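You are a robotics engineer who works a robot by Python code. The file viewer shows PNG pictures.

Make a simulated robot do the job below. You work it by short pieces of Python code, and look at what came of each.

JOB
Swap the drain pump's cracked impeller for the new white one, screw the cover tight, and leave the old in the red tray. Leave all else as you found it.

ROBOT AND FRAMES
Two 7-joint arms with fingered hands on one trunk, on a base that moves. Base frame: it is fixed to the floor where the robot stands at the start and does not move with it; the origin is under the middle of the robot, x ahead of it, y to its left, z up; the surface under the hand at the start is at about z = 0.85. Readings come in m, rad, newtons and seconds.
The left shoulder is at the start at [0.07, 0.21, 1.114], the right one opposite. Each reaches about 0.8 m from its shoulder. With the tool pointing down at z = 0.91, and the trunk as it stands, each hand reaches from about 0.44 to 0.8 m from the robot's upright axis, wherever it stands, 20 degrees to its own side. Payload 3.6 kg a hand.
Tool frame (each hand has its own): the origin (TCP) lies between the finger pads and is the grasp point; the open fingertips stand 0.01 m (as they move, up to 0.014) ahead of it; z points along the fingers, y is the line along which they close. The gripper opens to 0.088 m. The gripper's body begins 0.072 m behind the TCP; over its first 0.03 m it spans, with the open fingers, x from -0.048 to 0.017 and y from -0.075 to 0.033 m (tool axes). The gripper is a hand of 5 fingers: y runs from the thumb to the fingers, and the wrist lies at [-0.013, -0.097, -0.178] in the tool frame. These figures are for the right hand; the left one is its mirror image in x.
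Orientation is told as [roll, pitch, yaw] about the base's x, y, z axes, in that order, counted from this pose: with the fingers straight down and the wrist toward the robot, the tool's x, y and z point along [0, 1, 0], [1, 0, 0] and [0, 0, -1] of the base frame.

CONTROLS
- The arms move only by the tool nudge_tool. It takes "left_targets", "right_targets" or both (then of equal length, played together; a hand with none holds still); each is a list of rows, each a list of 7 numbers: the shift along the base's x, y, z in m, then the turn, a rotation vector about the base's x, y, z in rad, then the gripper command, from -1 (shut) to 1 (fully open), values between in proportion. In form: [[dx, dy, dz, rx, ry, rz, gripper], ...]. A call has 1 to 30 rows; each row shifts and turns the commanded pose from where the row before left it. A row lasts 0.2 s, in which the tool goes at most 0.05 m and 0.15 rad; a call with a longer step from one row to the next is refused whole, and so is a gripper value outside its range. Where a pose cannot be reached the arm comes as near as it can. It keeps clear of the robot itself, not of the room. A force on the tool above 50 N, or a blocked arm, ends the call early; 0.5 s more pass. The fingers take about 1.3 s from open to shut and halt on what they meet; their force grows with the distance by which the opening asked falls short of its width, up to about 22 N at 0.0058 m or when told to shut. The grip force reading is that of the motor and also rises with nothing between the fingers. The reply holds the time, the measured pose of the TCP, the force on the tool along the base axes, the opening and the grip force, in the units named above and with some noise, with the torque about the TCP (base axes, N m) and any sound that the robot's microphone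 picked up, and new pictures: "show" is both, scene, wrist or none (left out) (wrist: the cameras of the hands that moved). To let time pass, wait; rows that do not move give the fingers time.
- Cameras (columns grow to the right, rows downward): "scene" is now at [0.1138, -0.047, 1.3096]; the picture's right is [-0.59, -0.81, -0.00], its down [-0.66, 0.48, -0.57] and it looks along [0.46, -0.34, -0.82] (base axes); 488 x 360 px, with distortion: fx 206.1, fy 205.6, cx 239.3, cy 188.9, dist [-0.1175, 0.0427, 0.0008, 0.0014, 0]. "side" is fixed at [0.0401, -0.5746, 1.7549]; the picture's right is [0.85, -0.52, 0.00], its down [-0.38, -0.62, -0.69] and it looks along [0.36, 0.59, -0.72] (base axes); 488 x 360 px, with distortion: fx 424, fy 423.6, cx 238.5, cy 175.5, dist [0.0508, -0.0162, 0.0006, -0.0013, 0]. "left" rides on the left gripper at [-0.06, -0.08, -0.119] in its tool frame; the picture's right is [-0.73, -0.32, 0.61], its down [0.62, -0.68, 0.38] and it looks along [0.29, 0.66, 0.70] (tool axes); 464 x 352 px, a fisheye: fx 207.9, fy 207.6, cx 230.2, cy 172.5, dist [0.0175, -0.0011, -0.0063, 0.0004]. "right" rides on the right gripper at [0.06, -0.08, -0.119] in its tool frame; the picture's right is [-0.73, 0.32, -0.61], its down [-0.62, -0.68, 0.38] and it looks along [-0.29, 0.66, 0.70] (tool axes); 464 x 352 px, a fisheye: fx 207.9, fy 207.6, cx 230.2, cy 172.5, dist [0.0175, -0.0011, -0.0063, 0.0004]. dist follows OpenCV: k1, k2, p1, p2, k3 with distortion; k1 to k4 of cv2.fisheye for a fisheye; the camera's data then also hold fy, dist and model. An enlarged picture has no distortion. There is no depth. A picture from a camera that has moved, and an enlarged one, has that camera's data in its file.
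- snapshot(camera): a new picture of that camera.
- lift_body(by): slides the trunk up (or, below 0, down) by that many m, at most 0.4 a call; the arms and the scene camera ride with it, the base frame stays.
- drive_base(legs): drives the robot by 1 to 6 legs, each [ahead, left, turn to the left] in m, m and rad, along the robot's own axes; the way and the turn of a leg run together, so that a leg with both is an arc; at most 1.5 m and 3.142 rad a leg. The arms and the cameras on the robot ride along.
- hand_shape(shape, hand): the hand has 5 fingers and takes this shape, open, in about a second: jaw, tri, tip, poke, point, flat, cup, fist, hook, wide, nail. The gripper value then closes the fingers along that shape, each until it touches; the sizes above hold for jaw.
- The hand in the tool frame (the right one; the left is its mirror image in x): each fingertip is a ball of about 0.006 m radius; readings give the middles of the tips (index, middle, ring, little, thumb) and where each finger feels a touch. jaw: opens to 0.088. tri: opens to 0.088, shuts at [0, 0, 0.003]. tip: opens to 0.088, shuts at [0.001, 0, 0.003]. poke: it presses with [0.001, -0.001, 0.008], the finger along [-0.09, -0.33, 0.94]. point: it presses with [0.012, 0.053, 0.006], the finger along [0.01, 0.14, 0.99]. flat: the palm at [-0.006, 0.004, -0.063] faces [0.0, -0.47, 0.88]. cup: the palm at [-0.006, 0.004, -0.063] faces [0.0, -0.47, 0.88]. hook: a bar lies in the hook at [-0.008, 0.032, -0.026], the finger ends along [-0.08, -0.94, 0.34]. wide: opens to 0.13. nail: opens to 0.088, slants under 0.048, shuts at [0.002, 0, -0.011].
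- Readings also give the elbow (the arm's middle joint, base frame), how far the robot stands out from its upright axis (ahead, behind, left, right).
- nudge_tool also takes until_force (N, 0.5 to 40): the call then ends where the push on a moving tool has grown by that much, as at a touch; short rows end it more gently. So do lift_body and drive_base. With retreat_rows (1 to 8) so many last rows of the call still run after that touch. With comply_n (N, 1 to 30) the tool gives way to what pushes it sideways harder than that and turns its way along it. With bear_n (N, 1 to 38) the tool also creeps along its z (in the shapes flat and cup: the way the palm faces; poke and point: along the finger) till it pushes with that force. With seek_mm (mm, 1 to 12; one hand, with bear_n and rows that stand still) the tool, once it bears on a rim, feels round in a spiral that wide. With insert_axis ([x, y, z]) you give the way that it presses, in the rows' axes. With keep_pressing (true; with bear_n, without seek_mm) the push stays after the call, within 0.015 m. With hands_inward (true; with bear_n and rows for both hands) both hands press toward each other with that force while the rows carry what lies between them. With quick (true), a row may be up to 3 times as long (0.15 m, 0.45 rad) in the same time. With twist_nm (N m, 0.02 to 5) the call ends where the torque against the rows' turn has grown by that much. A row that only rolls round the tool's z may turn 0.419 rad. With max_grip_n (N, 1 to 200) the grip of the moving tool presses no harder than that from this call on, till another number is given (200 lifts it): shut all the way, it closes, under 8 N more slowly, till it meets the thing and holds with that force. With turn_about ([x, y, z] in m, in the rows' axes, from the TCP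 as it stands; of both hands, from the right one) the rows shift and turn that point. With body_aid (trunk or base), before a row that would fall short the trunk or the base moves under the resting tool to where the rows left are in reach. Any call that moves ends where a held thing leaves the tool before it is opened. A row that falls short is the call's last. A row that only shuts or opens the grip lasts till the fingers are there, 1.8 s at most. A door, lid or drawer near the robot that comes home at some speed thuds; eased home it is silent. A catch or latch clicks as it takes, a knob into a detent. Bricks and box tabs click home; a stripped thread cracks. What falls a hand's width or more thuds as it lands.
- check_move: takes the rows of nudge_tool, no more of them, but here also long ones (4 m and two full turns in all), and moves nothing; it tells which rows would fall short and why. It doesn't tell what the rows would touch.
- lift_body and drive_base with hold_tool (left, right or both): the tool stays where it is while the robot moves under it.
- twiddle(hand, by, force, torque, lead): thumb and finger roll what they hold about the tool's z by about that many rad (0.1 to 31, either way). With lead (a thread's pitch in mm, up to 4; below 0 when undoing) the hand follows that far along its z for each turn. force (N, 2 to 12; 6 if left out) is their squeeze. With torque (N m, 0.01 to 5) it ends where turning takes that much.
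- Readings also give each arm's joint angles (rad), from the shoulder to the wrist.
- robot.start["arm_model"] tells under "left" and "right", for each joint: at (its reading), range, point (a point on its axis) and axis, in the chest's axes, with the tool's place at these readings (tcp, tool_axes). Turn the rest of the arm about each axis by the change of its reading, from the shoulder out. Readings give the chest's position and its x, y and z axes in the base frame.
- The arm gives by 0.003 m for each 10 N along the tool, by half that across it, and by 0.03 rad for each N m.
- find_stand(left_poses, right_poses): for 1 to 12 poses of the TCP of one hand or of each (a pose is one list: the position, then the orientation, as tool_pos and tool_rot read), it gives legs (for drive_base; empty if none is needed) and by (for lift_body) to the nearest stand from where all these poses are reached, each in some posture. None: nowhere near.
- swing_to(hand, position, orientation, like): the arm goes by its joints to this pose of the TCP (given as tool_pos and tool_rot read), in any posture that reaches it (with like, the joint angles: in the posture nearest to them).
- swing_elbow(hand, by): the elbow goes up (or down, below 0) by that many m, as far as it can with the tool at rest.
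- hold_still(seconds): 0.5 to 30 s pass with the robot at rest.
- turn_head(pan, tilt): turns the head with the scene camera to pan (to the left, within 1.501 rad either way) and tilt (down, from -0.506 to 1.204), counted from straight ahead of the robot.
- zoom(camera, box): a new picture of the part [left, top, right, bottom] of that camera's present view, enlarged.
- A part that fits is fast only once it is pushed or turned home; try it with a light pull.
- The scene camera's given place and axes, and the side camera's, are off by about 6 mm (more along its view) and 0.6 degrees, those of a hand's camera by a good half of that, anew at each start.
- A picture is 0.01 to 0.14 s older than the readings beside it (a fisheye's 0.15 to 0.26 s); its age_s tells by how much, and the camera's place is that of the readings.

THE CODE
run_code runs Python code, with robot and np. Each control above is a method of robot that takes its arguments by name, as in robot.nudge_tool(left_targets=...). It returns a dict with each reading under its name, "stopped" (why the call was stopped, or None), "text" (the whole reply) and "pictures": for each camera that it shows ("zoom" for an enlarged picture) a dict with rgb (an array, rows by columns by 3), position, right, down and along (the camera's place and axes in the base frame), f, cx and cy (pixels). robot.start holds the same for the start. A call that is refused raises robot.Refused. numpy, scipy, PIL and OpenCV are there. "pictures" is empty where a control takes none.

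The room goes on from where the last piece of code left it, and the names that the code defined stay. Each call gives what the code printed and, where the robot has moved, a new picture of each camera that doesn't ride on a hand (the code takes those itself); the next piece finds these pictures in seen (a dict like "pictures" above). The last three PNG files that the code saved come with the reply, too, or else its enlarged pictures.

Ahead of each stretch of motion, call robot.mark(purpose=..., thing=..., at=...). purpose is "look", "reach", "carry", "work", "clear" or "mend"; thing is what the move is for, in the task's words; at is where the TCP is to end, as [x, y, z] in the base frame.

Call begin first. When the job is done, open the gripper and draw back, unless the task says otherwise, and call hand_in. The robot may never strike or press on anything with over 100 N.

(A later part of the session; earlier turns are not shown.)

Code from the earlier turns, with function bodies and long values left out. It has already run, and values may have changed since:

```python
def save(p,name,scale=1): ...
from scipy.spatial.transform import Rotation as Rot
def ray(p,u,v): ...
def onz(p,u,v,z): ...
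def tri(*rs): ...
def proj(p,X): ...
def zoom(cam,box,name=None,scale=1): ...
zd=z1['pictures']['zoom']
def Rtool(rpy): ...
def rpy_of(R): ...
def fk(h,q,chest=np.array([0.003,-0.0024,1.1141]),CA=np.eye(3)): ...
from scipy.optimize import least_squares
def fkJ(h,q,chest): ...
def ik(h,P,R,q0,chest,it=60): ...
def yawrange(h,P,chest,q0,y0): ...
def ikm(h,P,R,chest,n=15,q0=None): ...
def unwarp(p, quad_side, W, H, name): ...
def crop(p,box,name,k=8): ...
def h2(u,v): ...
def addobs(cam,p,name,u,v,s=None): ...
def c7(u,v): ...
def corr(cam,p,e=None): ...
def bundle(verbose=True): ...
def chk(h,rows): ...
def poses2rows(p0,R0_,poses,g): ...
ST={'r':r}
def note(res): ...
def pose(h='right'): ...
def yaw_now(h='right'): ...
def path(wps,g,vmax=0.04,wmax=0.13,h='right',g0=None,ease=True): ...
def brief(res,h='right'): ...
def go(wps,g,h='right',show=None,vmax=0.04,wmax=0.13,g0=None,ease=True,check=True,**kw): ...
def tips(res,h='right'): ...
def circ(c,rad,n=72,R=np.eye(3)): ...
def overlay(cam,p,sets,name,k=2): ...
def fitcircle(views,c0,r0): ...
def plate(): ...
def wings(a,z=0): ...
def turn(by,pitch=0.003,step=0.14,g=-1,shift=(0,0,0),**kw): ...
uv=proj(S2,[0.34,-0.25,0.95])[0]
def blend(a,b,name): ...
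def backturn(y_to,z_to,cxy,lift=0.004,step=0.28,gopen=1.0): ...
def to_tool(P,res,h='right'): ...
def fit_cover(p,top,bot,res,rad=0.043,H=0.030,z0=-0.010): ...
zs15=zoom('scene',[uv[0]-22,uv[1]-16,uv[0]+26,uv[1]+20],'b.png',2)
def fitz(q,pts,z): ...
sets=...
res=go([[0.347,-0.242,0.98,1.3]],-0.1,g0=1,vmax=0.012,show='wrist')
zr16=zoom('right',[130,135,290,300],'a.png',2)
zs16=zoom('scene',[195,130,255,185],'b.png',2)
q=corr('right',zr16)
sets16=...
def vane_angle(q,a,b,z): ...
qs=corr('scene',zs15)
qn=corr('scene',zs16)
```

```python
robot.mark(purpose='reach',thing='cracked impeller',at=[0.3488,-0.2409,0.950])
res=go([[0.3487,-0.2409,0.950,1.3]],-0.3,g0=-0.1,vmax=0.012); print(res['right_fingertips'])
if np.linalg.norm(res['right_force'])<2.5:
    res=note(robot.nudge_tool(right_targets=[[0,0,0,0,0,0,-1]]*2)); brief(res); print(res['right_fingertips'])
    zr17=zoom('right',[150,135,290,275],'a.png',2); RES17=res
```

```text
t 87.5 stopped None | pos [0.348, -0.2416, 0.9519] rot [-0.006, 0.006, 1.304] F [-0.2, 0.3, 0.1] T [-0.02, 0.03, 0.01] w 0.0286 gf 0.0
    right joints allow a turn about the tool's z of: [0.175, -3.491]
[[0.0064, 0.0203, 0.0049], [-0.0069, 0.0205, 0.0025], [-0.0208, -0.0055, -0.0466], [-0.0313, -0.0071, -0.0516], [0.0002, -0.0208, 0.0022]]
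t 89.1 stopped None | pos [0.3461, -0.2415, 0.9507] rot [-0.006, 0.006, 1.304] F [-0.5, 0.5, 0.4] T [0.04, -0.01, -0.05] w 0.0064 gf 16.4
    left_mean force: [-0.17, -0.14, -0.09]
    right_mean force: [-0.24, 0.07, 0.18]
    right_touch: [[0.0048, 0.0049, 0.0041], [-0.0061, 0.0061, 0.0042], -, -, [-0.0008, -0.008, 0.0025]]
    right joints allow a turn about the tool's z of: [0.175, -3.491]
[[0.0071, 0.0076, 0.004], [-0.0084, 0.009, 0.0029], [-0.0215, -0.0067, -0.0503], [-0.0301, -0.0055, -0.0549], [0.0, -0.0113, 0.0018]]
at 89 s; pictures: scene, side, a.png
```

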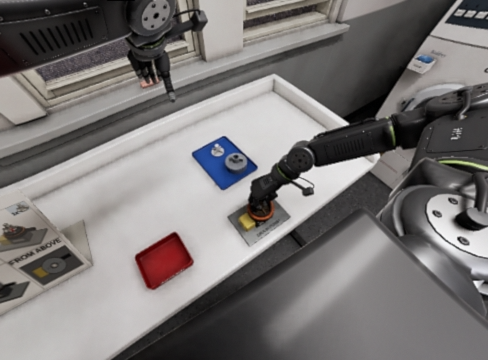

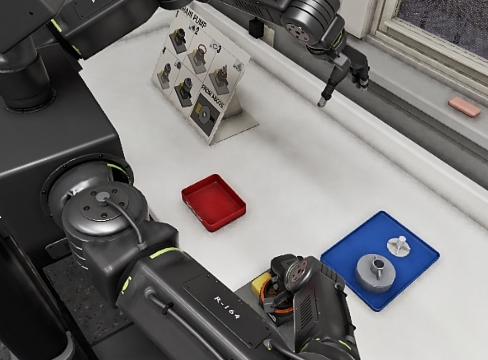

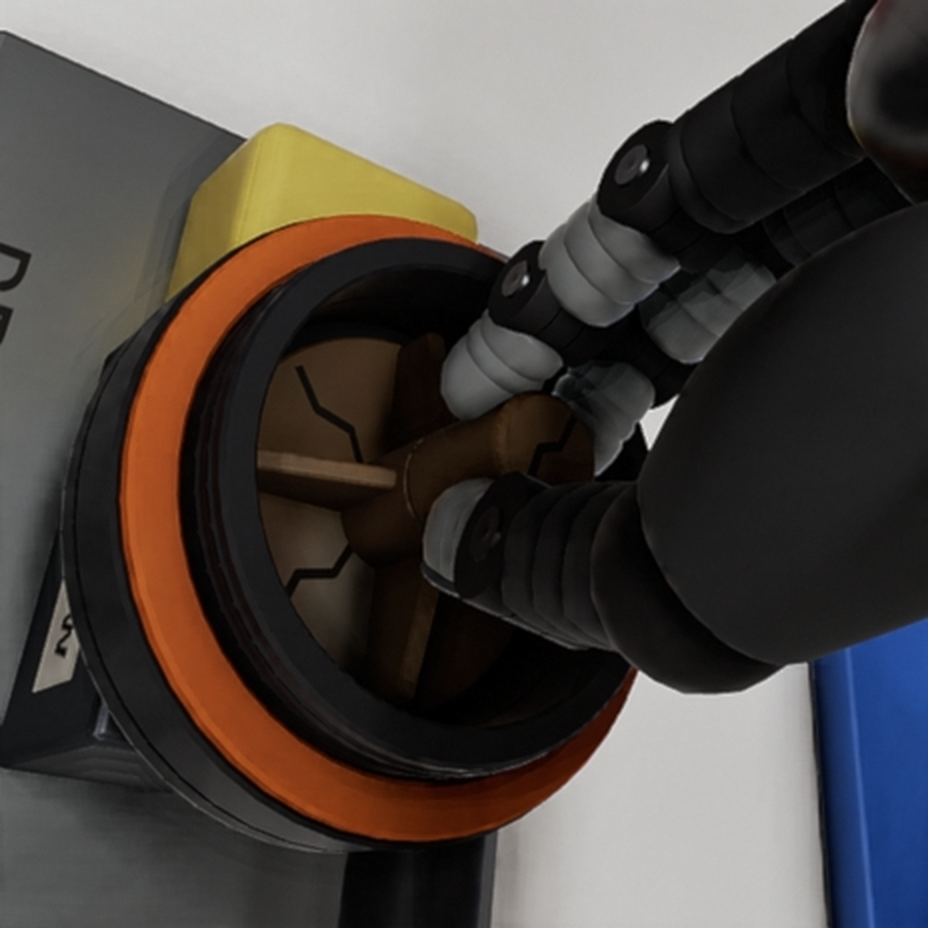

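```python
robot.mark(purpose='work',thing='pull the cracked impeller off its shaft',at=[0.347,-0.2415,0.995])
res=note(robot.nudge_tool(right_targets=[[0,0,0.001,0,0,0,-1]]*4,until_force=20)); brief(res); print(res['right_fingertips'])
zr18=zoom('right',[150,135,290,275],'a.png',2)
```

```text
t 90.5 stopped None | pos [0.3472, -0.2431, 0.9538] rot [-0.006, 0.004, 1.303] F [-0.7, 0.2, -1.8] T [0.02, -0.02, -0.04] w 0.0042 gf 21.8
    right_touch: [[0.0073, 0.0023, 0.0023], [-0.004, 0.0084, 0.0049], -, -, [-0.0004, -0.0071, 0.0014]]
    right joints allow a turn about the tool's z of: [0.175, -3.491]
[[0.01, 0.0034, 0.0017], [-0.0062, 0.0097, 0.0043], [-0.0225, -0.003, -0.0554], [-0.0311, -0.0041, -0.0592], [0.0014, -0.0101, 0.0019]]
at 90 s; pictures: scene, side, a.png
```

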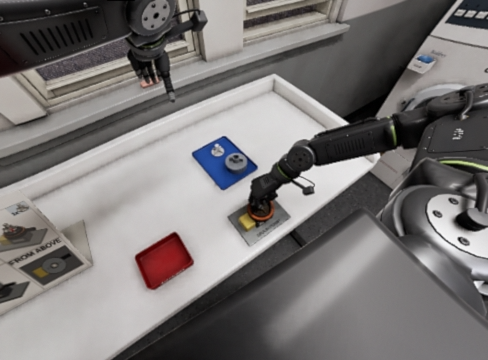

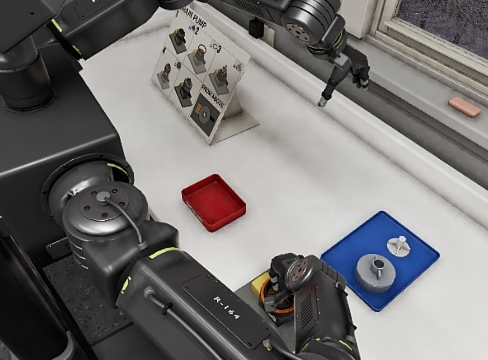

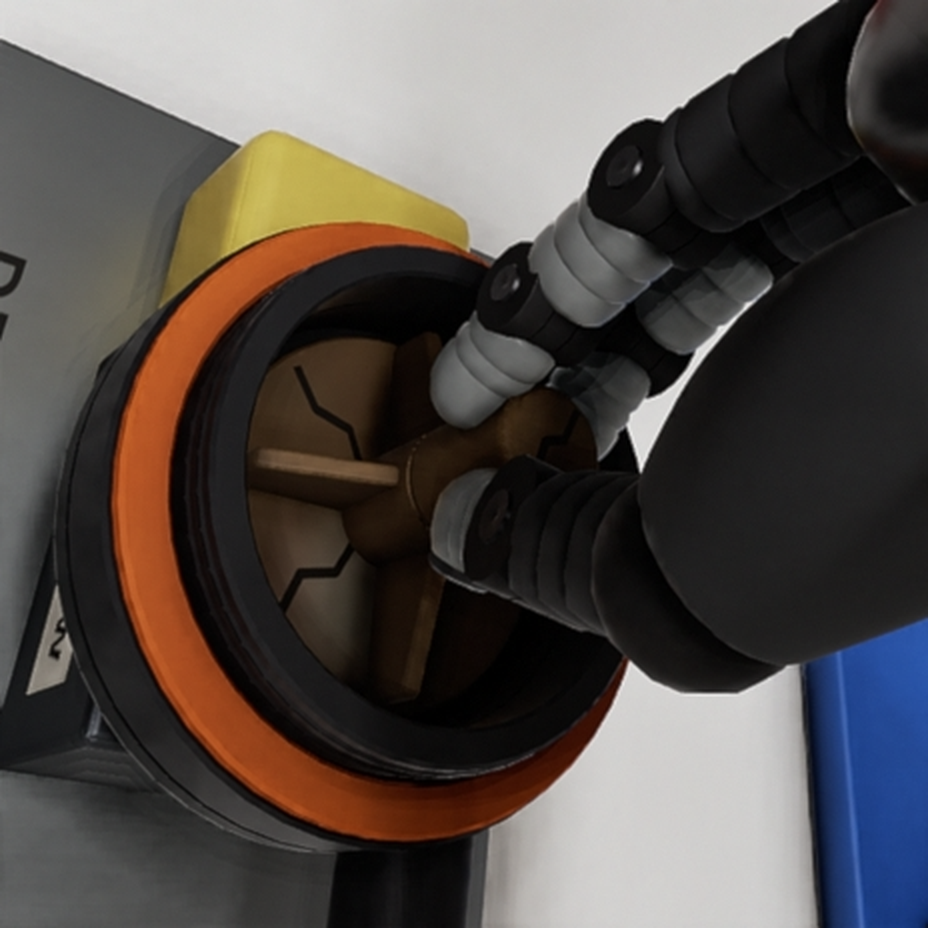

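```python
res=note(robot.nudge_tool(right_targets=[[0,0,0.003,0,0,0,-1]]*3+[[0,0,0.005,0,0,0,-1]]*6,until_force=15,max_grip_n=15,show='wrist')); brief(res); print(res['right_fingertips'])
zr19=zoom('right',[130,135,290,300],'a.png',2); RES19=res
if not res['stopped']:
    robot.mark(purpose='carry',thing='cracked impeller',at=[0.37,0.09,0.89])
    res=go([[0.349,-0.225,1.012,1.3],[0.36,-0.08,1.01,1.35],[0.369,0.065,0.96,1.4],[0.37,0.09,0.905,1.4]],-1,vmax=0.04)
    if res and not res['stopped']:
        res=note(robot.nudge_tool(right_targets=[[0,0,-0.003,0,0,0,-1]]*9,until_force=2.5,show='wrist')); brief(res)
        save(res['pictures']['right'],'b.png',2)
zs20=zoom('scene',[uv[0]-18,uv[1]-12,uv[0]+22,uv[1]+18],'c.png',2)
```

```text
t 92.8 stopped None | pos [0.3467, -0.2417, 0.9936] rot [-0.006, 0.006, 1.303] F [0.9, 0.3, -0.3] T [0.01, -0.01, 0.03] w 0.0061 gf 10.3
    right_touch: [[0.0042, 0.0044, 0.0034], [-0.0046, 0.008, 0.0045], -, -, [-0.0007, -0.0081, 0.0026]]
    right joints allow a turn about the tool's z of: [0.349, -3.316]
[[0.0074, 0.0051, 0.0032], [-0.0059, 0.0114, 0.0034], [-0.0225, -0.003, -0.0554], [-0.0311, -0.0041, -0.0592], [0.0004, -0.0117, 0.0024]]
t 96.4 stopped None | pos [0.3702, 0.089, 0.9061] rot [0.003, -0.007, 1.399] F [0.4, 0.1, -0.2] T [-0.1, 0.03, -0.04] w 0.0049 gf 15.1
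    right_touch: [[0.0051, 0.003, 0.0027], [-0.0026, 0.0071, 0.0039], -, -, [-0.0003, -0.0085, 0.0028]]
    right joints allow a turn about the tool's z of: [1.047, -0.175]
t 98.3 stopped stopped in row 7 (right hand): the force on the tool changed by as much as was asked; the commanded pose now lies on the row's line, as far along as the tool got | pos [0.3718, 0.0899, 0.8907] rot [0.003, -0.007, 1.399] F [0.1, -0.2, 0.1] T [0.0, -0.02, 0.02] w 0.0054 gf 14.6
    right_touch: [[0.0047, 0.0043, 0.0026], [-0.0052, 0.0082, 0.0033], -, -, [0.0024, -0.0064, 0.0023]]
    right joints allow a turn about the tool's z of: [1.047, -0.175]
    stopped in row 7 (right hand): the force on the tool changed by as much as was asked; the commanded pose now lies on the row's line, as far along as the tool got
at 98 s; pictures: scene, side, a.png, b.png, c.png
```

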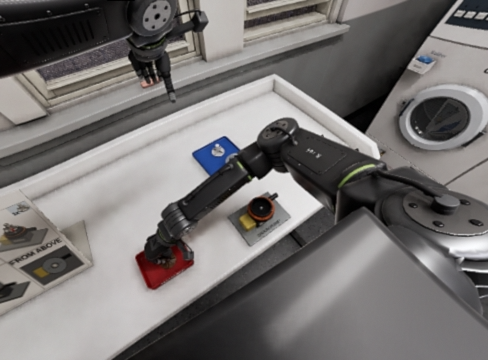

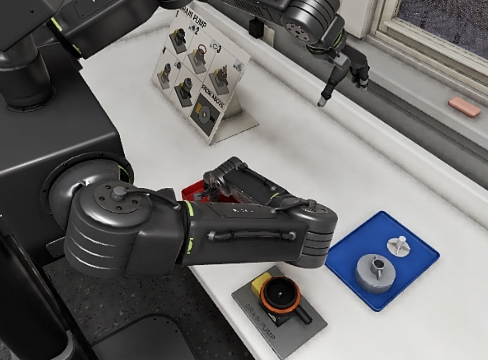

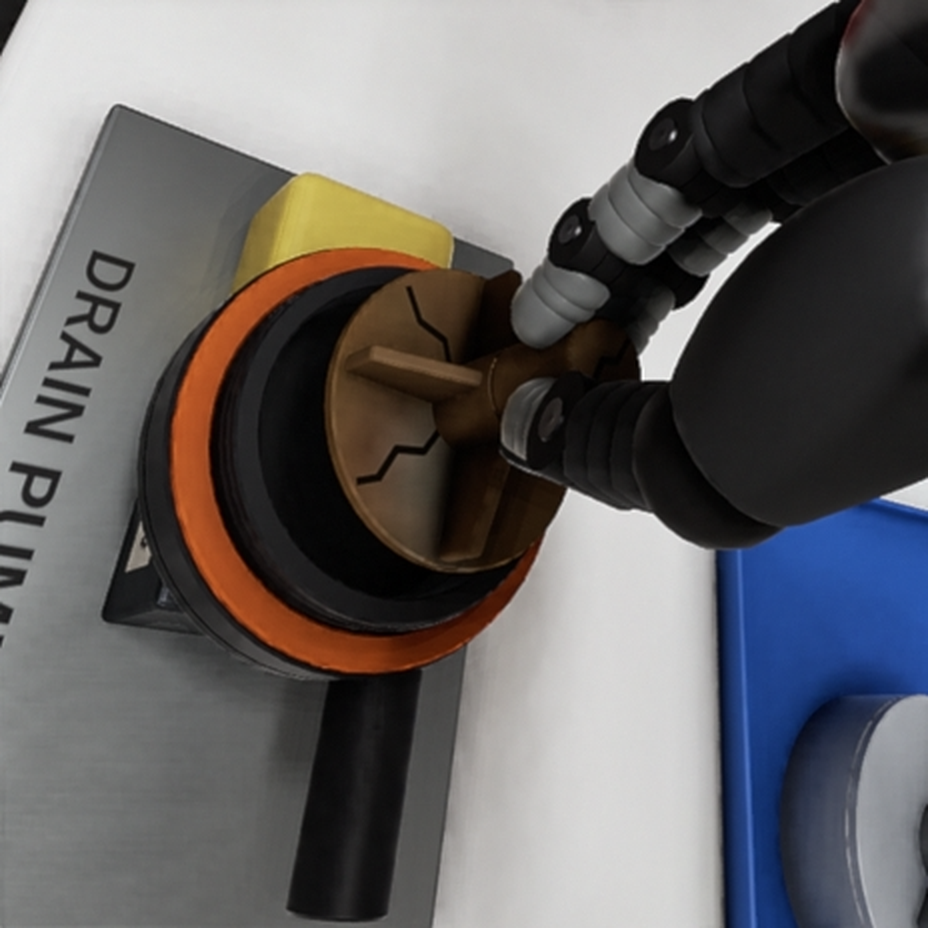

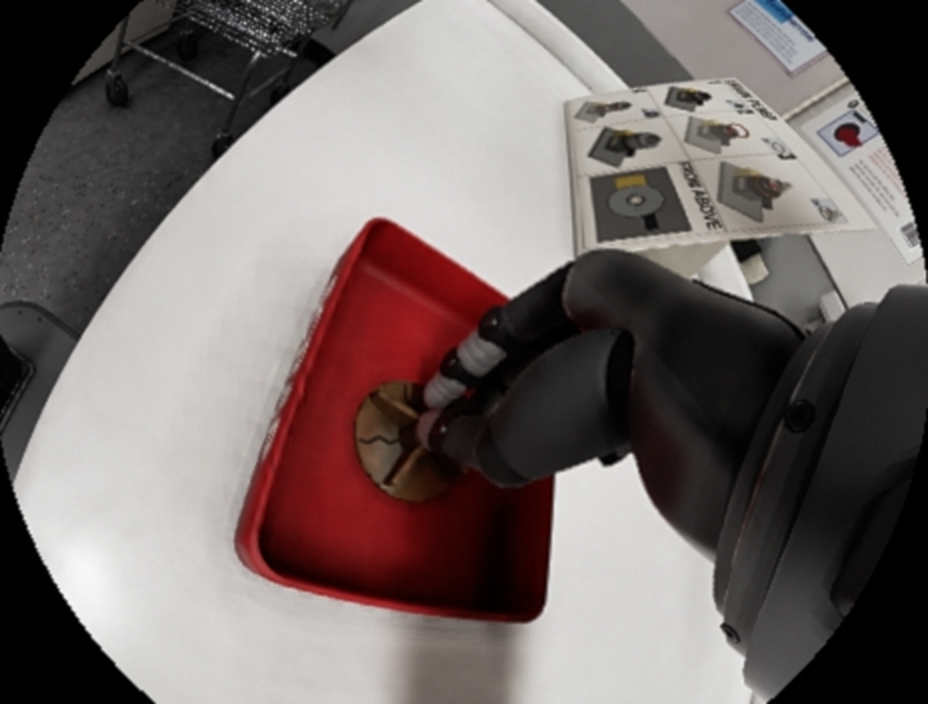

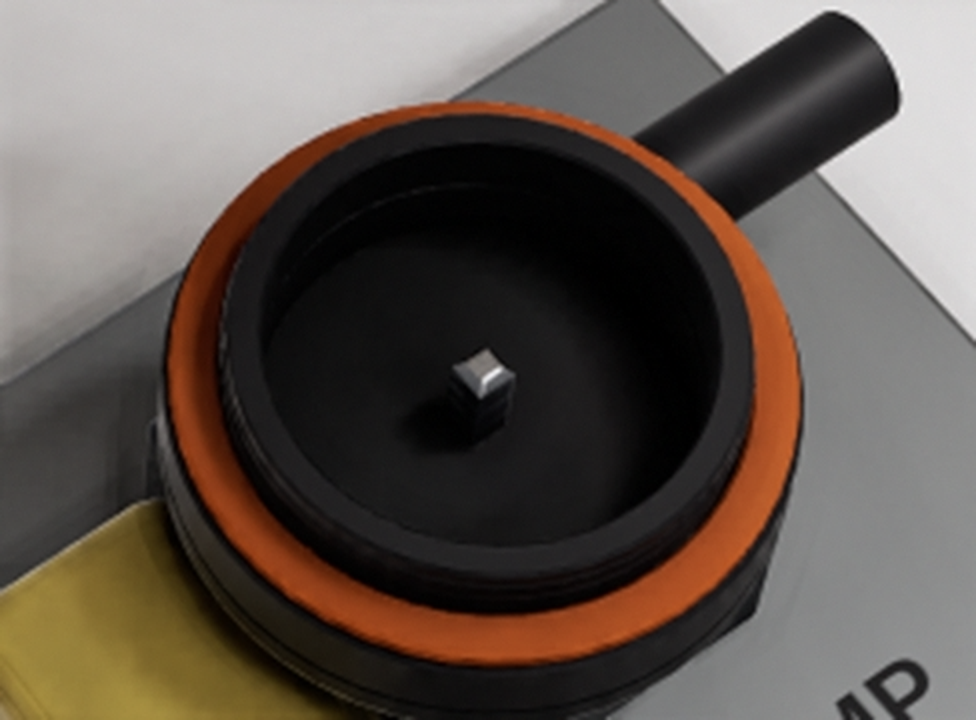

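```python
zd20=zoom('side',[252,272,312,317],None)
def boost(p,name,g=0.55,k=2):
    a=(255*(np.asarray(p['rgb'])/255.)**g); save({'rgb':a},name,k)
boost(zd20,'a.png')
zs21=zoom('scene',[uv[0]-6,uv[1]-3,uv[0]+10,uv[1]+9],None); boost(zs21,'b.png')
zd21=zoom('side',[270,286,292,302],None); boost(zd21,'c.png')
print(zs21['f'],zd21['f'],zs21['rgb'].shape,zd21['rgb'].shape)
```

```text
2865.5 6639.1 (360, 488, 3) (360, 488, 3)
at 98 s; pictures: a.png, b.png, c.png
```

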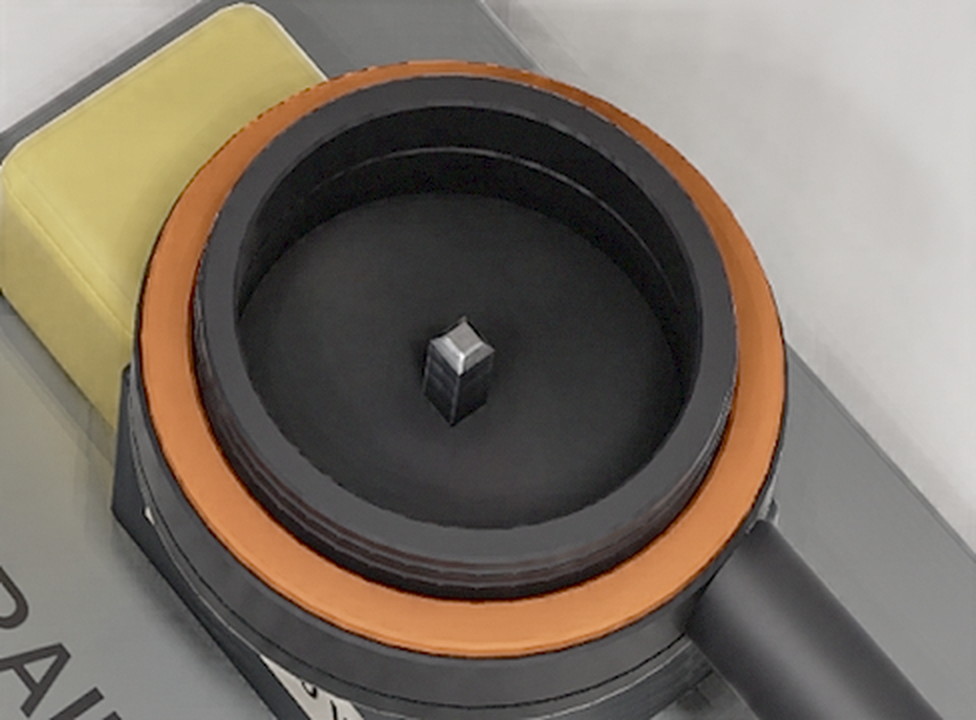

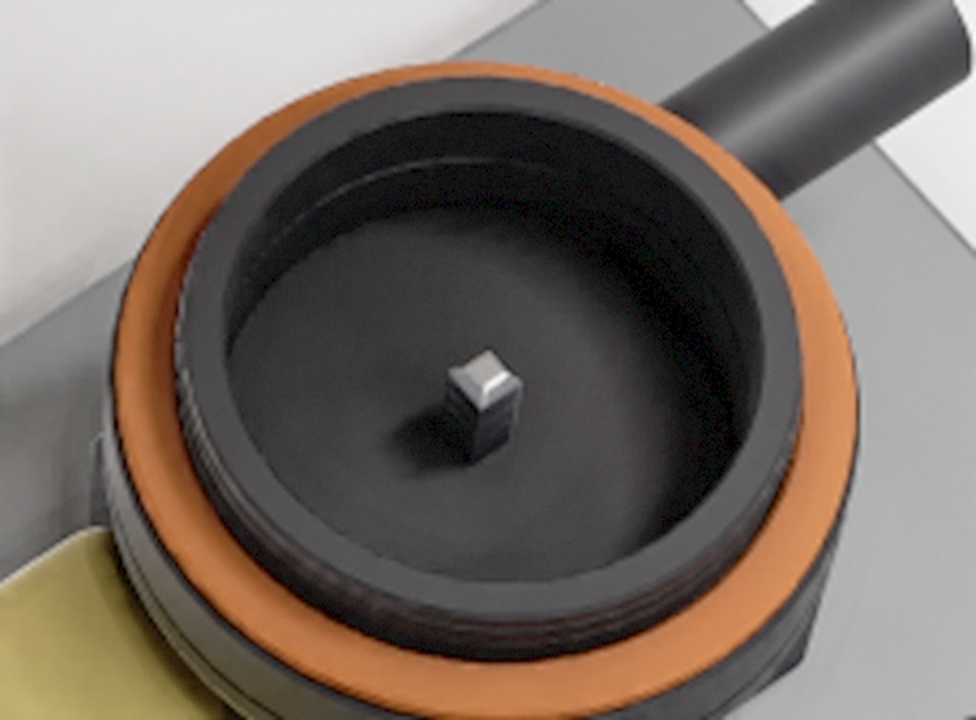

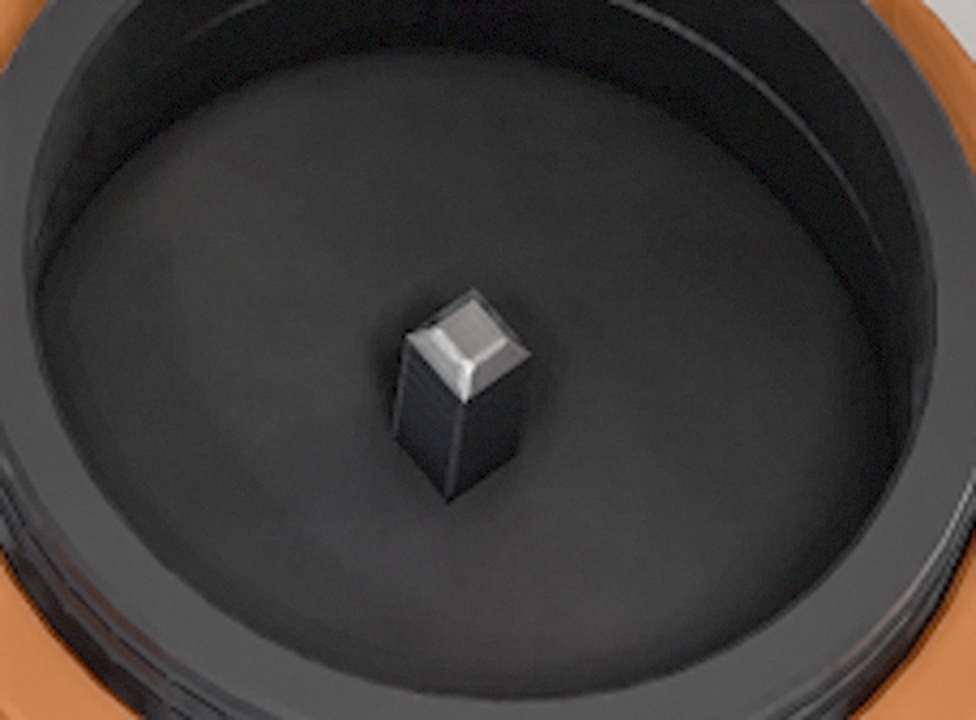

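```python
qd=corr('side',zd21)
cs=[(407,337),(473,288),(531,353),(466,402)]
for z in (0.927,0.929,0.931):
    P=np.array([onz(qd,*h2(*a),z) for a in cs]); e=np.diff(np.vstack([P,P[:1]]),axis=0)
    print(z,P.mean(0),np.linalg.norm(e,axis=1),np.degrees(np.arctan2(e[:,1],e[:,0]))%90)
print('neck centre',fitz(corr('side',zd20),[(233,310),(300,165),(465,105),(630,165),(702,320),(630,475),(465,528),(300,468)],0.940))
for z in (0.915,0.917,0.919): print('foot',z,onz(qd,*h2(449,501),z),onz(qd,*h2(466,402),0.929))
print(ST['r']['right_joint angles'],ST['r']['right_elbow'])
N=np.array([0.6958,-0.259])
for y0 in (0.0,0.2,0.4):
    rows,_=path([[0.372,0.09,0.95,1.4],[0.46,0.0,1.0,1.1],[0.62,-0.19,0.98,0.5],[0.69,-0.255,0.94,y0],[N[0],N[1],0.886,y0]],0,vmax=0.045)
    print(y0,len(rows),chk('right',rows))
```

```text
0.927 [ 0.3479 -0.24    0.927 ] [0.0059 0.006  0.0059 0.006 ] [6.1946 5.2821 6.4346 6.003 ]
0.929 [ 0.3472 -0.2408  0.929 ] [0.0059 0.006  0.0059 0.006 ] [6.1946 5.2821 6.4346 6.003 ]
0.931 [ 0.3464 -0.2416  0.931 ] [0.0059 0.006  0.0058 0.006 ] [6.1946 5.2821 6.4346 6.003 ]
neck centre [ 0.3463 -0.2417  0.0304]
foot 0.915 [ 0.3444 -0.2439  0.915 ] [ 0.3445 -0.2441  0.929 ]
foot 0.917 [ 0.3437 -0.2447  0.917 ] [ 0.3445 -0.2441  0.929 ]
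foot 0.919 [ 0.343  -0.2455  0.919 ] [ 0.3445 -0.2441  0.929 ]
[1.161, 0.3, -1.925, 1.719, 0.859, -0.56, 0.337] [0.34, -0.2745, 1.1874]
0.0 17 every row is in reach
0.2 16 every row is in reach
0.4 16 right hand would fall short: row 16 (row 16: the arm is stretched; short by 0.006 m and 0.0 rad; the last pose is in reach with the trunk moved by -0.15 m; with body_aid the robot looks for a place from which the rows are in reach)
at 98 s; pictures: scene, side
```

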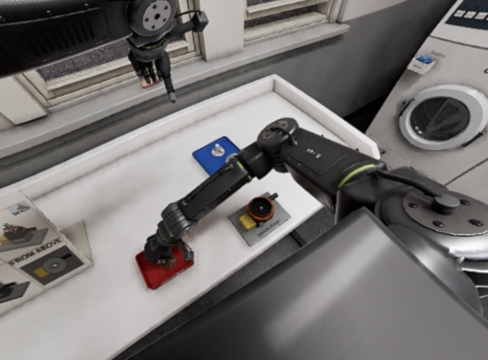

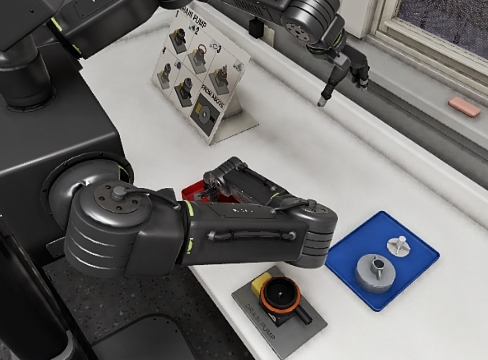

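```python
robot.mark(purpose='clear',thing='cracked impeller',at=[0.372,0.09,0.94])
res=note(robot.nudge_tool(right_targets=[[0,0,0,0,0,0,-0.25]])); brief(res)
robot.mark(purpose='reach',thing='new white impeller',at=[0.6958,-0.259,0.888])
res=go([[0.373,0.089,0.935,1.38],[0.46,0.0,0.965,1.05],[0.62,-0.19,0.96,0.35],[0.69,-0.254,0.935,0.03],[N[0],N[1],0.918,0.0]],-0.25,vmax=0.042,show='wrist')
print(res['right_joint angles'],res['right_fingertips'])
zr22=zoom('right',[150,145,290,285],'a.png',2); RES22=res
zd22=zoom('side',[170,165,260,235],'b.png',2)
```

```text
t 100.1 stopped None | pos [0.3717, 0.0899, 0.8905] rot [0.003, -0.007, 1.399] F [0.5, 0.3, -0.3] T [0.01, 0.02, -0.01] w 0.0323 gf 0.0
    left_mean force: [-0.06, 0.08, 0.15]
    right_mean force: [-0.2, 0.2, 0.16]
    right joints allow a turn about the tool's z of: [1.047, -0.175]
t 104.5 stopped None | pos [0.6951, -0.2585, 0.9182] rot [0.0, 0.001, 0.003] F [0.1, 0.1, -0.4] T [0.01, -0.02, -0.01] w 0.0323 gf 0.0
    right joints allow a turn about the tool's z of: [0.873, 0.0]
[1.216, 0.508, -1.667, 0.829, 1.138, -0.579, 0.6] [[0.0066, 0.0219, 0.004], [-0.0064, 0.0222, 0.0035], [-0.0215, -0.006, -0.0461], [-0.0311, -0.0063, -0.0523], [0.0004, -0.0235, 0.003]]
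at 105 s; pictures: scene, side, a.png, b.png
```

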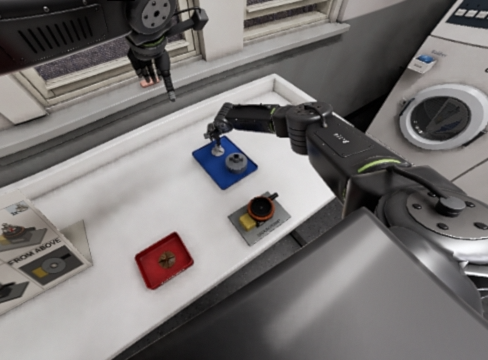

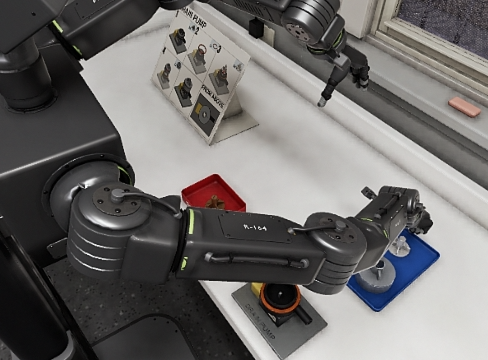

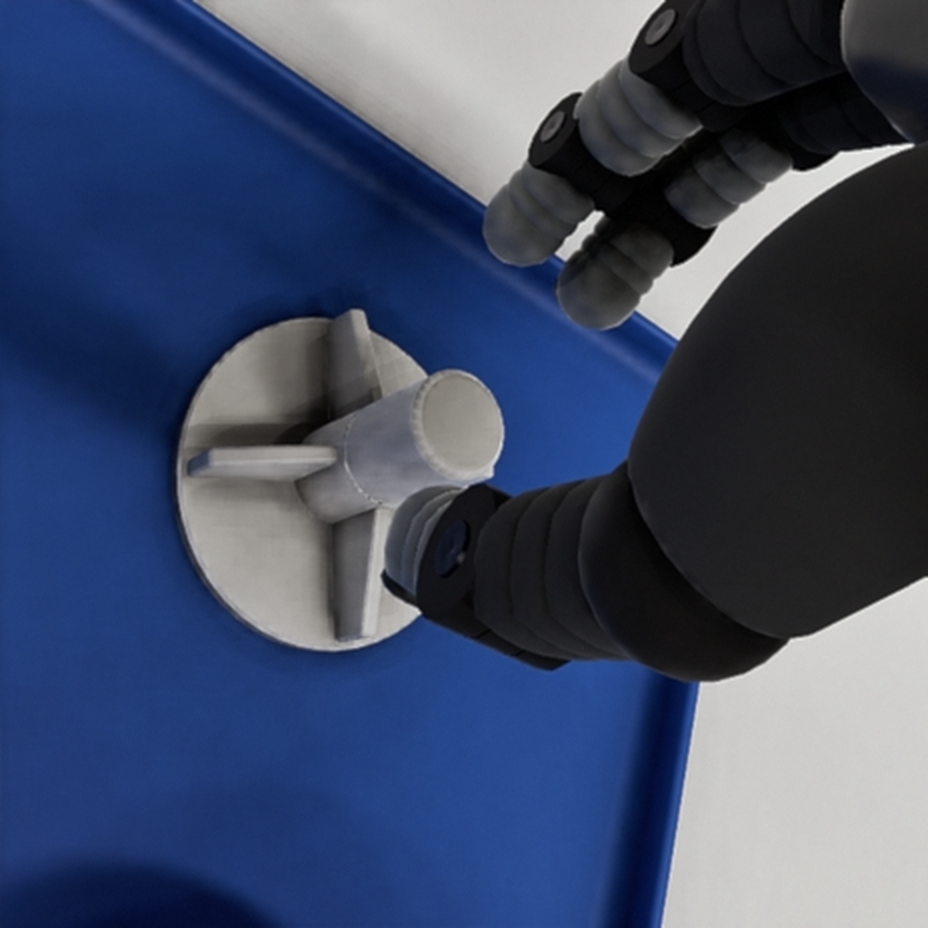

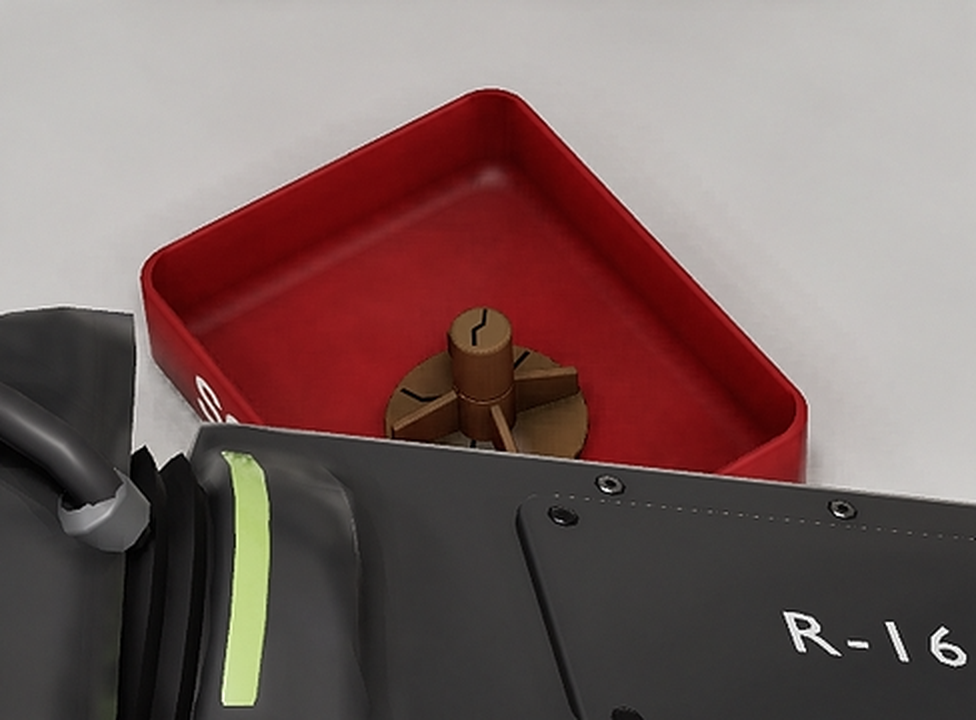

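```python
def fit_stack(cam,p,rings,x0,tilt=False,ztop=None):
    """rings: (points, radius, depth below the top)"""
    q=corr(cam,p)
    def f(x):
        n=Rot.from_rotvec([x[3],x[4],0]).apply([0,0,1.]); out=[]
        for pts,rad,d in rings:
            for u,v in pts:
                o,dr=ray(q,*h2(u,v)); cc=x[:3]-n*d; P=o+dr*((cc-o)@n)/(dr@n); out.append(np.linalg.norm(P-cc)-rad)
        return np.r_[out,x[3:]*(1e-4 if tilt else 1),0 if ztop is None else (x[2]-ztop)*3]
    s=least_squares(f,np.r_[x0,0,0]); return s.x,np.abs(s.fun).max()
top22=[(412,425),(425,380),(452,369),(488,385),(504,425),(493,468),(465,483),(428,462)]
disc22=[(178,460),(200,390),(250,335),(305,317),(400,348),(200,565),(260,630),(335,650),(400,630)]
for H in (0.034,0.035,0.036,0.037):
    print(H,fit_stack('right',zr22,[(top22,0.008,0),(disc22,0.026,H)],[0.696,-0.259,0.893]))
q=corr('right',zr22)
print('vane',vane_angle(q,(358,311),(366,637),0.869))
# earlier grip
seal17=[(120,480),(165,340),(260,245),(365,215),(470,243),(150,670),(260,795),(400,840),(520,810),(620,705)]
neck17=[(257,470),(285,345),(370,270),(440,262),(300,620),(380,705),(470,726),(560,700)]
x,e=fit_stack('right',zr17,[(neck17,0.030,0),(seal17,0.0425,0.010)],[0.347,-0.242,0.94]); print(x,e,'in tool',to_tool(x[:3],RES17))
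x,e=fit_stack('right',zr17,[(neck17,0.030,0),(seal17,0.0425,0.010)],[0.347,-0.242,0.94],ztop=0.941); print(x,e,'in tool',to_tool(x[:3],RES17))
```

```text
0.034 (array([ 0.6948, -0.2603,  0.9033,  0.    ,  0.    ]), np.float64(0.0006892422288131243))
0.035 (array([ 0.6952, -0.2605,  0.903 ,  0.    ,  0.    ]), np.float64(0.00030525154616182874))
0.036 (array([ 0.6955, -0.2607,  0.9027, -0.    , -0.    ]), np.float64(0.00038570587702611674))
0.037 (array([ 0.6959, -0.2609,  0.9024, -0.    , -0.    ]), np.float64(0.0006794103111493581))
vane 30.572434479794683
[ 0.347  -0.241   0.9398  0.     -0.    ] 0.001288708632741803 in tool [[-0.0006  0.0008  0.0109]]
[ 0.3465 -0.2414  0.9409  0.      0.    ] 0.0013271449786766282 in tool [[-0.0003  0.0003  0.0098]]
at 105 s; pictures: none, as the robot has not moved
```

```python
for zt in (0.893,0.896,0.899):
    print(zt,fitz(q,top22,zt),fitz(q,disc22,zt-0.036))
print(tri(ray(q,*h2(458,426)),ray(corr('scene',zs16),*h2(387,210)),ray(corr('side',zd),258,141)))
zs23=zoom('scene',[195,120,243,162],None); zd23=zoom('side',[375,195,445,265],None)
T=tips(RES22)
overlay('scene',zs23,[T,circ([0.6958,-0.259,0.894],0.008,24),circ([0.6958,-0.259,0.858],0.026,48)],'a.png')
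overlay('side',zd23,[T,circ([0.6958,-0.259,0.894],0.008,24),circ([0.6958,-0.259,0.858],0.026,48)],'b.png')
overlay('right',zr22,[T,circ(onz(q,*h2(458,426),0.895),0.008,24),circ(onz(q,*h2(458,426),0.895)-[0,0,0.036],0.026,48)],'c.png')
print(RES22['chest position'],RES22['chest axes'],fk('right',RES22['right_joint angles'],np.array(RES22['chest position']),np.array(RES22['chest axes']).T)[0])
```

```text
0.893 [ 0.7012 -0.2651  0.0084] [ 0.7002 -0.2645  0.0276]
0.896 [ 0.6994 -0.2637  0.0083] [ 0.6988 -0.2634  0.0272]
0.899 [ 0.6976 -0.2623  0.0081] [ 0.6974 -0.2623  0.0267]
(array([ 0.6971, -0.2612,  0.8946]), [0.003327564329560047, 0.0026405179040795974, 0.0007976649047144732])
[0.0047, -0.0023, 1.3161] [[1.0, 0.0, -0.0036], [0.0, 1.0, 0.0012], [0.0036, -0.0012, 1.0]] [ 0.6931 -0.2581  0.9204]
at 105 s; pictures: a.png, b.png, c.png
```

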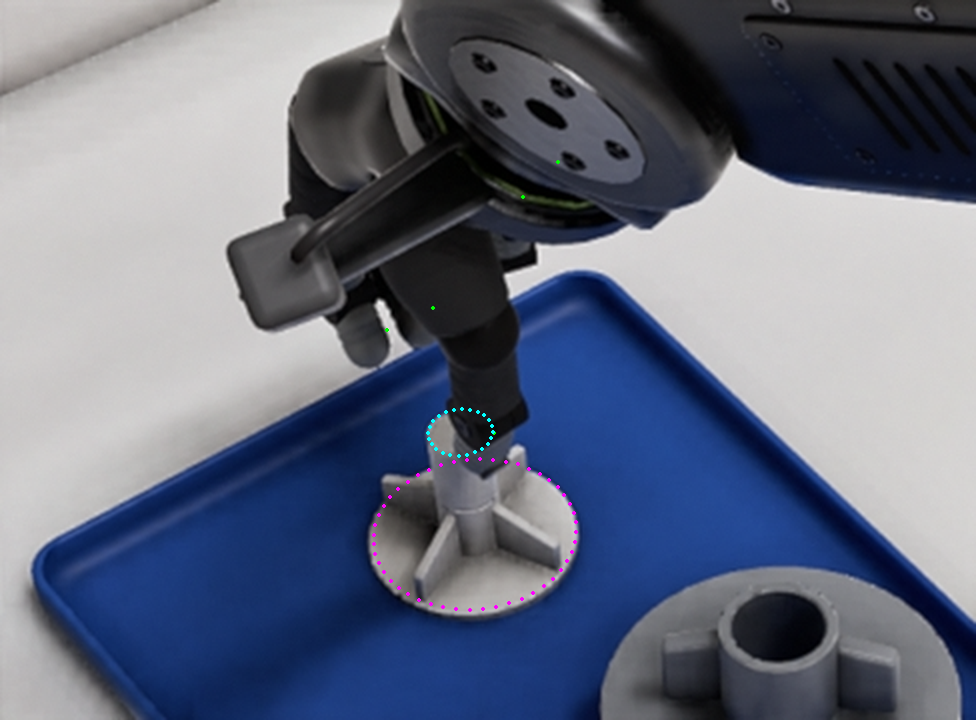

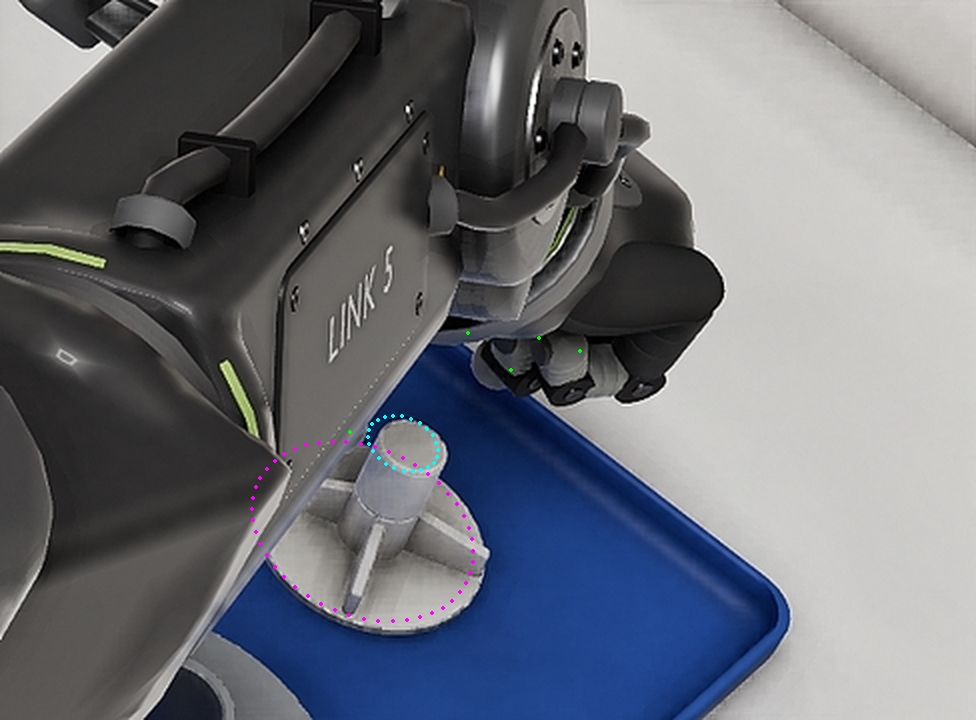

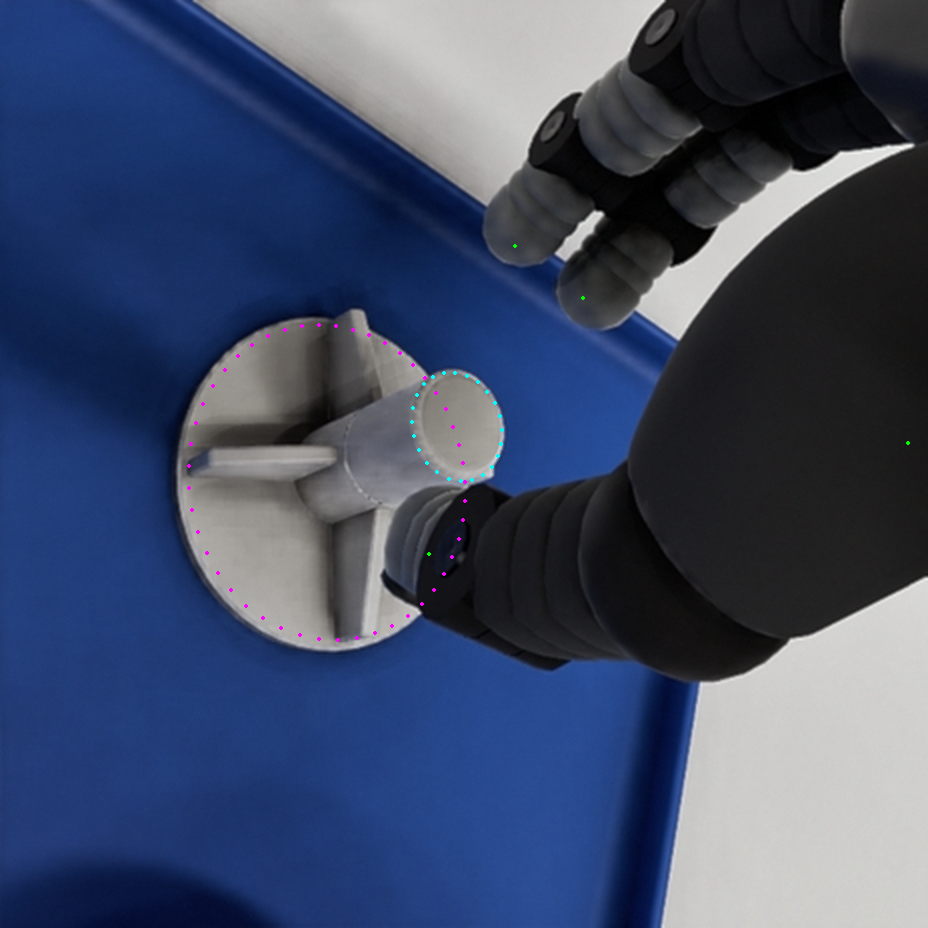

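```python
robot.mark(purpose='reach',thing='new white impeller',at=[0.6992,-0.2635,0.8895])
res=go([[0.6988,-0.2631,0.905,0.0],[0.6992,-0.2635,0.8895,0.0]],-0.3,vmax=0.01,show='wrist')
if res:
    print(res['right_fingertips'],res['right_joint angles'])
    zr24=zoom('right',[150,145,290,285],'a.png',2); RES24=res
```

```text
t 106.6 stopped None | pos [0.6987, -0.2648, 0.8894] rot [-0.002, 0.0, 0.003] F [-0.5, -0.7, -0.3] T [-0.01, -0.03, -0.03] w 0.031 gf 0.1
    right joints allow a turn about the tool's z of: [0.698, 0.0]
[[0.0072, 0.0206, 0.0029], [-0.0064, 0.0222, 0.0035], [-0.0215, -0.006, -0.0461], [-0.0311, -0.0063, -0.0523], [0.0008, -0.022, 0.0032]] [1.164, 0.408, -1.679, 0.609, 1.293, -0.492, 0.422]
at 107 s; pictures: scene, side, a.png
```

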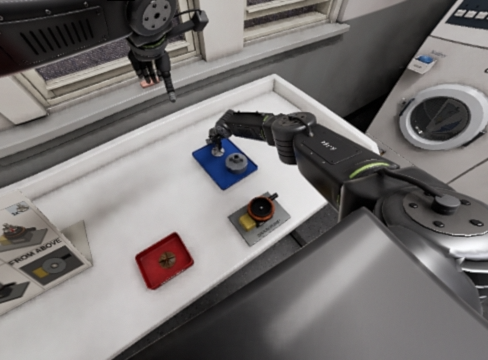

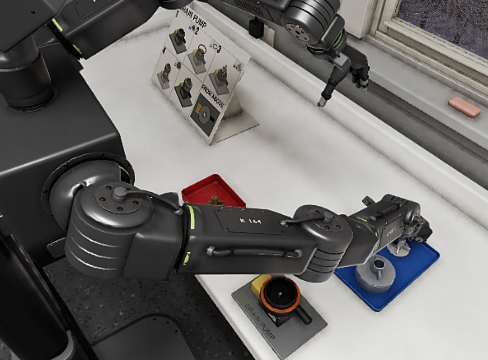

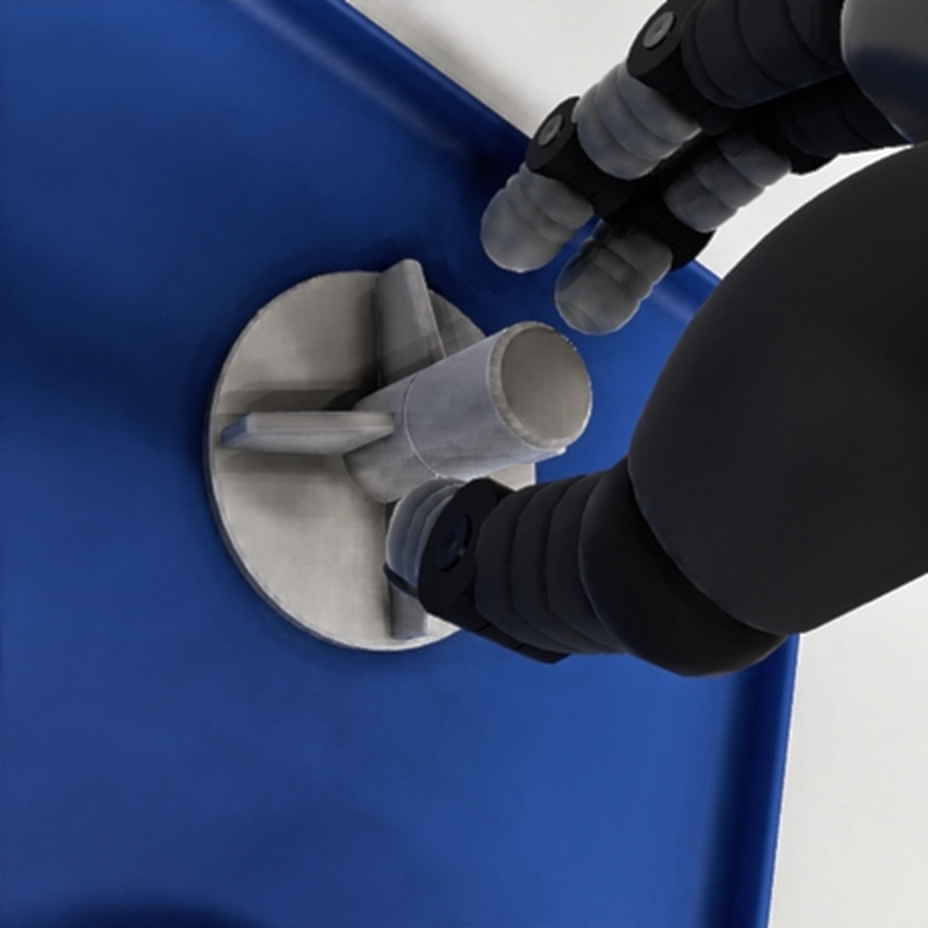

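```python
q24=corr('right',zr24)
top24=[(488,375),(500,335),(532,321),(572,340),(592,390),(580,435),(548,451),(508,425)]
disc24=[(211,430),(232,350),(285,290),(345,270),(460,305),(235,550),(300,625),(390,650),(450,635)]
t,e=tri(ray(q,*h2(458,426)),ray(q24,*h2(540,386))); print(t,e,to_tool(t,RES24))
for R_ in (0.0265,0.027,0.0275):
    x,e=fit_stack('right',zr24,[(top24,0.0082,0),(disc24,R_,0.036)],[0.696,-0.259,0.893]); print(R_,x,e,to_tool(x[:3],RES24))
# the old one while gripped
q17=corr('right',zr17)
for z in (0.955,0.957): print('old top in tool',to_tool(onz(q17,*h2(545,452),z),RES17))
```

```text
[ 0.7072 -0.2704  0.8819] [0.0002620343524775114, 0.00026203435247756603] [[-0.0056  0.0085  0.0075]]
0.0265 [ 0.6955 -0.2616  0.8991 -0.     -0.    ] 0.0006175179229437194 [[ 0.0032 -0.0032 -0.0098]]
0.027 [ 0.6966 -0.2625  0.8974 -0.      0.    ] 0.0003813145549390398 [[ 0.0023 -0.0021 -0.008 ]]
0.0275 [ 0.6977 -0.2634  0.8957 -0.      0.    ] 0.0003858392762493938 [[ 0.0014 -0.001  -0.0063]]
old top in tool [[-0.0018  0.0017 -0.0043]]
old top in tool [[-0.0008  0.0003 -0.0063]]
at 107 s; pictures: none, as the robot has not moved
```

```python
res=note(robot.nudge_tool(right_targets=[[-0.0007,0.0012,0,0,0,0,-0.4],[0,0,0,0,0,0,-1],[0,0,0,0,0,0,-1],[0,0,0,0,0,0,-1]],max_grip_n=12)); brief(res); print(res['right_fingertips'])
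zr25=zoom('right',[150,145,290,285],'a.png',2); RES25=res
```

```text
t 108.7 stopped None | pos [0.6989, -0.2631, 0.889] rot [-0.002, 0.001, 0.003] F [-0.5, 0.1, -0.6] T [-0.04, 0.01, -0.01] w 0.0073 gf 8.3
    left_mean force: [0.14, -0.05, 0.29]
    right_mean force: [-0.25, 0.13, 0.52]
    right_touch: [[0.0042, 0.0045, 0.0034], [-0.0057, 0.0058, 0.0041], -, -, [0.0006, -0.0086, 0.0032]]
    right joints allow a turn about the tool's z of: [0.698, 0.0]
[[0.0073, 0.0063, 0.0028], [-0.0072, 0.0091, 0.0045], [-0.0209, -0.0063, -0.0503], [-0.0301, -0.0067, -0.0557], [0.0013, -0.0122, 0.0024]]
at 109 s; pictures: scene, side, a.png
```

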